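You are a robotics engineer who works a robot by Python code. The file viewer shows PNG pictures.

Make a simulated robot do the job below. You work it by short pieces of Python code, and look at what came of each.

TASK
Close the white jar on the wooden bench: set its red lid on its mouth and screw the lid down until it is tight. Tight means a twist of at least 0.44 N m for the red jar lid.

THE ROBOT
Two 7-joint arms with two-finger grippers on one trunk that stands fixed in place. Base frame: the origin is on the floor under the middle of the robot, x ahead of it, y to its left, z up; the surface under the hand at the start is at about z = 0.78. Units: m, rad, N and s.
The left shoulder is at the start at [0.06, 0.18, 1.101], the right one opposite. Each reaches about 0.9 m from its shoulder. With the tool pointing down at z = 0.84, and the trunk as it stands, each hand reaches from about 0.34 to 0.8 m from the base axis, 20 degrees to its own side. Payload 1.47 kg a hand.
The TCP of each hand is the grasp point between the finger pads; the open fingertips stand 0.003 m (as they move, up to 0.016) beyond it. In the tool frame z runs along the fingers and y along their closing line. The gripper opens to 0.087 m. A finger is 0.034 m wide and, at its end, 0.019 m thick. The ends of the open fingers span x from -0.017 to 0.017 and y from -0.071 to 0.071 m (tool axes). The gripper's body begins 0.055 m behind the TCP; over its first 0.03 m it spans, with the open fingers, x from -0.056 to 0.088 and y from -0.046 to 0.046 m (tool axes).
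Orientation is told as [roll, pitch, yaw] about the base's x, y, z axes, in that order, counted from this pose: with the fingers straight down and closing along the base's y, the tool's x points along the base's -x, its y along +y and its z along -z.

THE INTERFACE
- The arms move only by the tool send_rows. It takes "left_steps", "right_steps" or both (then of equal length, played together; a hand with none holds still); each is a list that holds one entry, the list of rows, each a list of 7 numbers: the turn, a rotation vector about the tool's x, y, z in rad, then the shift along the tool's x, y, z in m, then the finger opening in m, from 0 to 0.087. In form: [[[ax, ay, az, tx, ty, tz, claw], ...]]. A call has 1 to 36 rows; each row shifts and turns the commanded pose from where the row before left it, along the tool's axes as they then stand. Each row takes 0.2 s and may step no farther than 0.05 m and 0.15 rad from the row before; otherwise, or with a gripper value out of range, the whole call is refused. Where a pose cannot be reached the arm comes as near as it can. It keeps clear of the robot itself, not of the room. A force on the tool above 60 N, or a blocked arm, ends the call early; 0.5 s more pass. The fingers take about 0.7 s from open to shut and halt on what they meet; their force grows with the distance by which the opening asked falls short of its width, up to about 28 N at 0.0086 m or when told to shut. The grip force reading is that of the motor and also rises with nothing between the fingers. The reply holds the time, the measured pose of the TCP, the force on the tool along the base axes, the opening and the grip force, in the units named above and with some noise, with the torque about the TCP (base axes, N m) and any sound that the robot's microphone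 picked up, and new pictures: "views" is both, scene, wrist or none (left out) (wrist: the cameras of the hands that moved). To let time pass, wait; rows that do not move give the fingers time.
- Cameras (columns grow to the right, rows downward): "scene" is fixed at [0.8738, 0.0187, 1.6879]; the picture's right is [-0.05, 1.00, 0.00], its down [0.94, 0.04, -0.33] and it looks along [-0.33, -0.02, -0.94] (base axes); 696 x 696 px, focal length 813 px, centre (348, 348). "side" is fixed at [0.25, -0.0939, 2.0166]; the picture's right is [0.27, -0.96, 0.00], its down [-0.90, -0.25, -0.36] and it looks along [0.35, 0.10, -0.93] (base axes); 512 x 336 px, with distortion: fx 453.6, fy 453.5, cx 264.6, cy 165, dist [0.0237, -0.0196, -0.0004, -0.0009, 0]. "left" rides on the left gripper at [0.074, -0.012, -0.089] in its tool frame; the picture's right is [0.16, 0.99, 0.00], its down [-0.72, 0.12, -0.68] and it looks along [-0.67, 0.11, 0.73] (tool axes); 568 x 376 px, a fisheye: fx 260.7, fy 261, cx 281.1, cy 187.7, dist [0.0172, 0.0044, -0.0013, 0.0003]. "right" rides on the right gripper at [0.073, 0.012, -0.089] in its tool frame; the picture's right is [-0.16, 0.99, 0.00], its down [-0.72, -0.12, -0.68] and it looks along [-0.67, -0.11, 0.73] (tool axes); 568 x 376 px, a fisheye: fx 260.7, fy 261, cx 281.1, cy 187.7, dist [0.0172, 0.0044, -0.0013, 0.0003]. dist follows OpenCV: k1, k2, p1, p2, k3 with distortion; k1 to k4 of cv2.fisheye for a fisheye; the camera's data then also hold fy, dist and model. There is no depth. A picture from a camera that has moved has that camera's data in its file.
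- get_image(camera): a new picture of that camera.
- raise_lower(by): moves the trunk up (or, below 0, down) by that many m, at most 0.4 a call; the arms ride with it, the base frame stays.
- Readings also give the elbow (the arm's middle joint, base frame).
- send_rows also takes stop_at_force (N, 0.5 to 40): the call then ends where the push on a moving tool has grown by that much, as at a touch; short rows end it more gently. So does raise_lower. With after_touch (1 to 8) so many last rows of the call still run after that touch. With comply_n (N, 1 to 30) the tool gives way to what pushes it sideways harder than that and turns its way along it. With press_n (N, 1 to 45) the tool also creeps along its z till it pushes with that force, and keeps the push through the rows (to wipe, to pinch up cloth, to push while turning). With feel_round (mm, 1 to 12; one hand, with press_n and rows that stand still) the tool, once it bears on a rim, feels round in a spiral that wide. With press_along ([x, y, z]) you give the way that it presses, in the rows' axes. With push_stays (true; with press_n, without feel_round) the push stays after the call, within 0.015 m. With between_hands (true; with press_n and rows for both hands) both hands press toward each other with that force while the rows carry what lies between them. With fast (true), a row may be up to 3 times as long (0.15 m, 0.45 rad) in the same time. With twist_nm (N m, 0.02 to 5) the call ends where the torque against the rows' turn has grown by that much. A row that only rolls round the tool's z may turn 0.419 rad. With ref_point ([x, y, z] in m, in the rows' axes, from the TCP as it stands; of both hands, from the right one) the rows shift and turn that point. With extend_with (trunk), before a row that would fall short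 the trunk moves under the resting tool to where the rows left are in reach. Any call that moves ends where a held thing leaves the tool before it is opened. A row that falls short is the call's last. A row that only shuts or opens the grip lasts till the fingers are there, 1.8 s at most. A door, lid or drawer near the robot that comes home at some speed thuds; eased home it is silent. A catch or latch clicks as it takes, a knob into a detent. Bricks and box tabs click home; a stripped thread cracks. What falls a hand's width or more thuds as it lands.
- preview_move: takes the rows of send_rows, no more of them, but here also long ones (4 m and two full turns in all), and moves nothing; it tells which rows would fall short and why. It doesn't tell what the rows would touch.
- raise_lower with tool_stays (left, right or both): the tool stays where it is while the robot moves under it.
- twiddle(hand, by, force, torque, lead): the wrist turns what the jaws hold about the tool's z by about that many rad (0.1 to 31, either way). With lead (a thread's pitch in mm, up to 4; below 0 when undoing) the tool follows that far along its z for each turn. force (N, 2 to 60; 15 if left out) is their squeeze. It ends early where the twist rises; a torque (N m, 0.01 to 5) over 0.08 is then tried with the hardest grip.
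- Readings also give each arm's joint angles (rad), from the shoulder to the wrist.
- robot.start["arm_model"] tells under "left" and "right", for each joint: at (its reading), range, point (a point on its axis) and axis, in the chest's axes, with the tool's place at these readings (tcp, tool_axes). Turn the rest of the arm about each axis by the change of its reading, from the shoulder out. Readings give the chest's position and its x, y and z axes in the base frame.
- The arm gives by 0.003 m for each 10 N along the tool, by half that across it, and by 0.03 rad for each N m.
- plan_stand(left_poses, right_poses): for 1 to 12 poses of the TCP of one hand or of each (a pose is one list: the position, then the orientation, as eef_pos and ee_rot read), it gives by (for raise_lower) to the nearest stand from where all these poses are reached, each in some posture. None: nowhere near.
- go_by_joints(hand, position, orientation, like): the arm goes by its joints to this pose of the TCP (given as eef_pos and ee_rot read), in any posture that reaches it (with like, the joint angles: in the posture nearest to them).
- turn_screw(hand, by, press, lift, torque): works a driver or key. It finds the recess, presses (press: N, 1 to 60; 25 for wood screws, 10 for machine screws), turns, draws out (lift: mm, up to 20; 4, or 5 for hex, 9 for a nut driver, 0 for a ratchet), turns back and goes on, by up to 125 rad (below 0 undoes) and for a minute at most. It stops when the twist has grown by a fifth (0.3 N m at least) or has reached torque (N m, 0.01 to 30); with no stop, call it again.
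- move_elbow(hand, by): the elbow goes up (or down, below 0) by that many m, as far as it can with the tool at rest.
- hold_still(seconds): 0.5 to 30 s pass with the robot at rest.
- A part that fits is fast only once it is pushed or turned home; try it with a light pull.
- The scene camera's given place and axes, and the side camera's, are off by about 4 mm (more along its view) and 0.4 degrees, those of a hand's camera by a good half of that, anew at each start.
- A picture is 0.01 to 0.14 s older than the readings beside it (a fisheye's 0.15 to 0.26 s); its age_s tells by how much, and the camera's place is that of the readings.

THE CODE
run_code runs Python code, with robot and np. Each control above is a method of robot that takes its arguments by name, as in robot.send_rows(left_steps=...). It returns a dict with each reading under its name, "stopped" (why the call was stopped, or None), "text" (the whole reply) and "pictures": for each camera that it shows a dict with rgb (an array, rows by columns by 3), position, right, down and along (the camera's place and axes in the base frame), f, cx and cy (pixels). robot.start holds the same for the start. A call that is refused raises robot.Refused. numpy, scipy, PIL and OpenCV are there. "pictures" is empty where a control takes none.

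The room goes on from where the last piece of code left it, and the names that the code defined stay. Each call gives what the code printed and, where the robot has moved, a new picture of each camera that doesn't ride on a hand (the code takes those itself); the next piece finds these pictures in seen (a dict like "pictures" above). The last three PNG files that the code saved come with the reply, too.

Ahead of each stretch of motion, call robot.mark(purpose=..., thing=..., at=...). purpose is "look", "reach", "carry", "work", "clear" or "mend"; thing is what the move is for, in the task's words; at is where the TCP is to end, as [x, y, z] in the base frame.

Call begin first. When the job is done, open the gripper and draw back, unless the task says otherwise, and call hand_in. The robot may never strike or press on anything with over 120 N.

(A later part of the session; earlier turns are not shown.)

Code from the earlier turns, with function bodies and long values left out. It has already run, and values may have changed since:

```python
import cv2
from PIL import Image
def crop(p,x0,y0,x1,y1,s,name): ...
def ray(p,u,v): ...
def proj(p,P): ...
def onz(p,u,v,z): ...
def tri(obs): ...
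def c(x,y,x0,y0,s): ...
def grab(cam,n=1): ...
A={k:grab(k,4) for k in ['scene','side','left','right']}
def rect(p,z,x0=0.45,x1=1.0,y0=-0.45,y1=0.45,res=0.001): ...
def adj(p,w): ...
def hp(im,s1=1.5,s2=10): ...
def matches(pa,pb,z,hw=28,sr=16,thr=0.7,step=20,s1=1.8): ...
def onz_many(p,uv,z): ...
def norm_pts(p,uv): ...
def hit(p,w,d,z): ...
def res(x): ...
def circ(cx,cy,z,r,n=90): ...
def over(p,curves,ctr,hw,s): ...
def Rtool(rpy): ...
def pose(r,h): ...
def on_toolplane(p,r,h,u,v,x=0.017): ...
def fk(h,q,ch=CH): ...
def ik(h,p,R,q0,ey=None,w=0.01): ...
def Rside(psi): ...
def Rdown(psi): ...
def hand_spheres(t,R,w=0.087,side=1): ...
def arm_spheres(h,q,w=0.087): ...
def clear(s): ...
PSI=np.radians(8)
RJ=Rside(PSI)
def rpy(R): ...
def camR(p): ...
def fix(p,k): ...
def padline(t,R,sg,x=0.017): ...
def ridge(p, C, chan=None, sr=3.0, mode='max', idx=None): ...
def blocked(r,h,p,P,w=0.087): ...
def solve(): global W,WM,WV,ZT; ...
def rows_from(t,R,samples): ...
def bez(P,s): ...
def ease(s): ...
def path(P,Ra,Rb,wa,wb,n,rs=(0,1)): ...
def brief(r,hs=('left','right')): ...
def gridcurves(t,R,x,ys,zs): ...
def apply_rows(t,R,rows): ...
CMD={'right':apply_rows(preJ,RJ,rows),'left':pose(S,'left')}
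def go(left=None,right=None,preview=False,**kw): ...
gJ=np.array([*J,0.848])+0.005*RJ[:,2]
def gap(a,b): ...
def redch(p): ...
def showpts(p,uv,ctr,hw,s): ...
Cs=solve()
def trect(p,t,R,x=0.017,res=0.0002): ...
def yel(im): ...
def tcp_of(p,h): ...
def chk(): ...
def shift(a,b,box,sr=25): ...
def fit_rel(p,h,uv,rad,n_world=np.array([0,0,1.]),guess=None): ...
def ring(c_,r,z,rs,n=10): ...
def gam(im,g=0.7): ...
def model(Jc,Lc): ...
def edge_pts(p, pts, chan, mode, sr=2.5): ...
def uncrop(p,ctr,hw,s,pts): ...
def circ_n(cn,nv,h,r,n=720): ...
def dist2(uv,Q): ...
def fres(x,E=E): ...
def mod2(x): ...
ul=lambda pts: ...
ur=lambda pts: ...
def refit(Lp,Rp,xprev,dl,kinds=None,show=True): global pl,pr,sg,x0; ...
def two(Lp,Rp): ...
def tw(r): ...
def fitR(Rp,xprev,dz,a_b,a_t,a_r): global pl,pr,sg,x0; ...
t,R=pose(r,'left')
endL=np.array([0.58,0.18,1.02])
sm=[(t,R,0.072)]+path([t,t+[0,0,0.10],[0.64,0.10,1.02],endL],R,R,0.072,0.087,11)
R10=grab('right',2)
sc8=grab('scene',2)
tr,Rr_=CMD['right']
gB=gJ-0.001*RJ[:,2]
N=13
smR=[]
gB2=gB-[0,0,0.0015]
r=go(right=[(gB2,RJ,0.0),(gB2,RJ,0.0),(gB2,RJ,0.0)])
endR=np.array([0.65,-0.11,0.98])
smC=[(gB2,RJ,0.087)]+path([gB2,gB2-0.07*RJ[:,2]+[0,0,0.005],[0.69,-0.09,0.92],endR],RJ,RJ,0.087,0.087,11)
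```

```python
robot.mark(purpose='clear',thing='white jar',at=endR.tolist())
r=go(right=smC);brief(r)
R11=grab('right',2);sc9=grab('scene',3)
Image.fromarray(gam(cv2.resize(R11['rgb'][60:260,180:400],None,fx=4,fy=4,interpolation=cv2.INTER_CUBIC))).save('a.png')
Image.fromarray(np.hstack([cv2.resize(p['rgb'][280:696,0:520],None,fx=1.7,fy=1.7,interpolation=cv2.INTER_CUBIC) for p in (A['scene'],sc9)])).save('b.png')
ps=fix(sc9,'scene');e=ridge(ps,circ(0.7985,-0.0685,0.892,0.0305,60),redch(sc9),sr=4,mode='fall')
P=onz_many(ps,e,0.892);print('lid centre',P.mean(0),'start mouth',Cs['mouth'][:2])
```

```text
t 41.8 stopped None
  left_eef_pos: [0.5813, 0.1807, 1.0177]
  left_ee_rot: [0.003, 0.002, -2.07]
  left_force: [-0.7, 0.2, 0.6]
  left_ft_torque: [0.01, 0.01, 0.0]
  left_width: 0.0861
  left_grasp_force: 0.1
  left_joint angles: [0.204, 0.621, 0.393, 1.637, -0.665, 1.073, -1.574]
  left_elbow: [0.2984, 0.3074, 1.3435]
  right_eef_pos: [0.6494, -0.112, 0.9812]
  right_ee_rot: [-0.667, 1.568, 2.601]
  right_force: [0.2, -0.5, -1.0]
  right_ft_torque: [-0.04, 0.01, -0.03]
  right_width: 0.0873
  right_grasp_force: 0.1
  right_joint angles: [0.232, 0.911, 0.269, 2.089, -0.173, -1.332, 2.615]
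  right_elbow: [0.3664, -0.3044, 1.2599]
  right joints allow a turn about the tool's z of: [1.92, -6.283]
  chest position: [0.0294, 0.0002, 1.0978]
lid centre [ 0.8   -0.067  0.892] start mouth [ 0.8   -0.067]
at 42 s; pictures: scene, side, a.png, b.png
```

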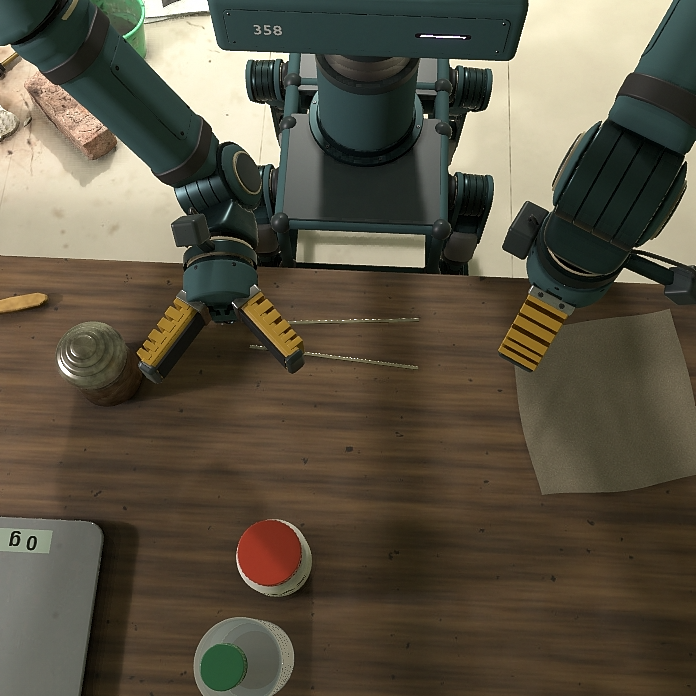

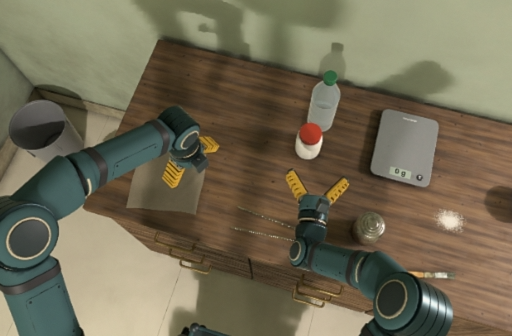

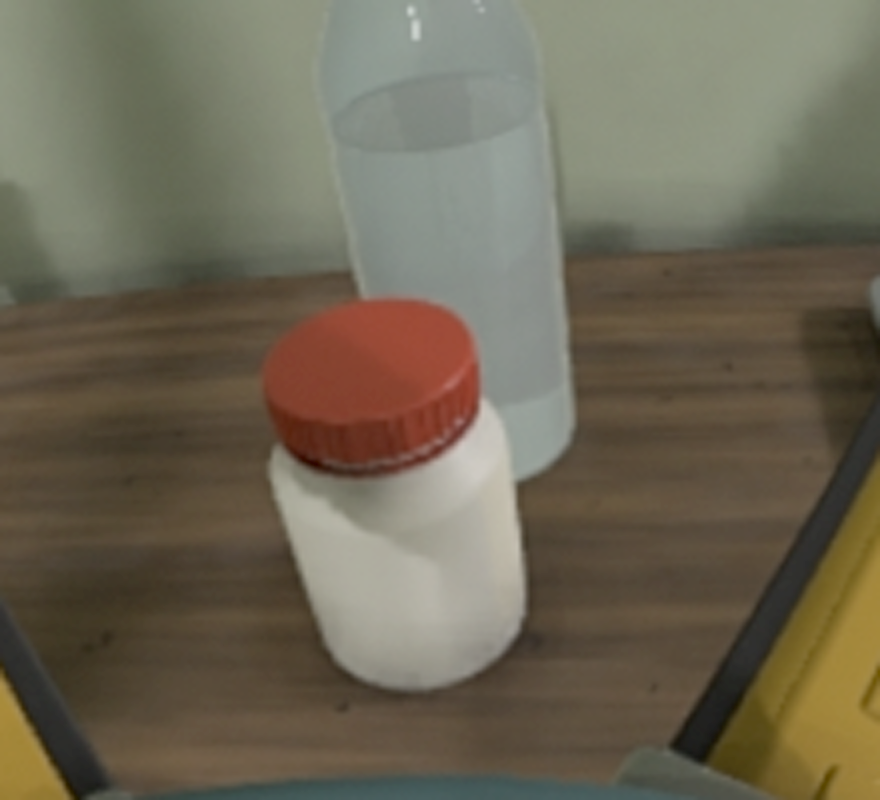

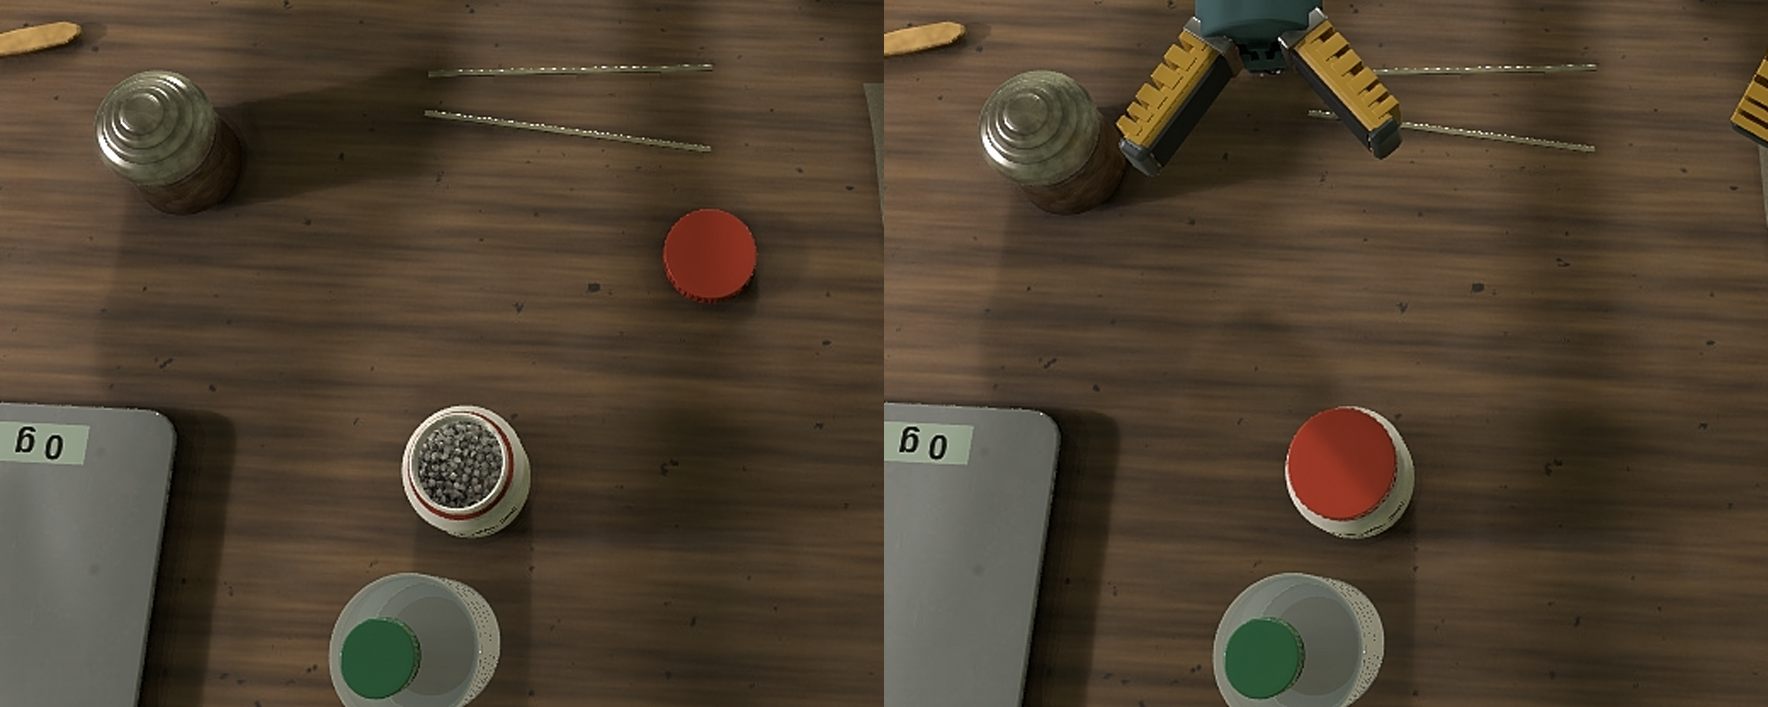

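Request:
hand_in()

```text
Handed in.
```

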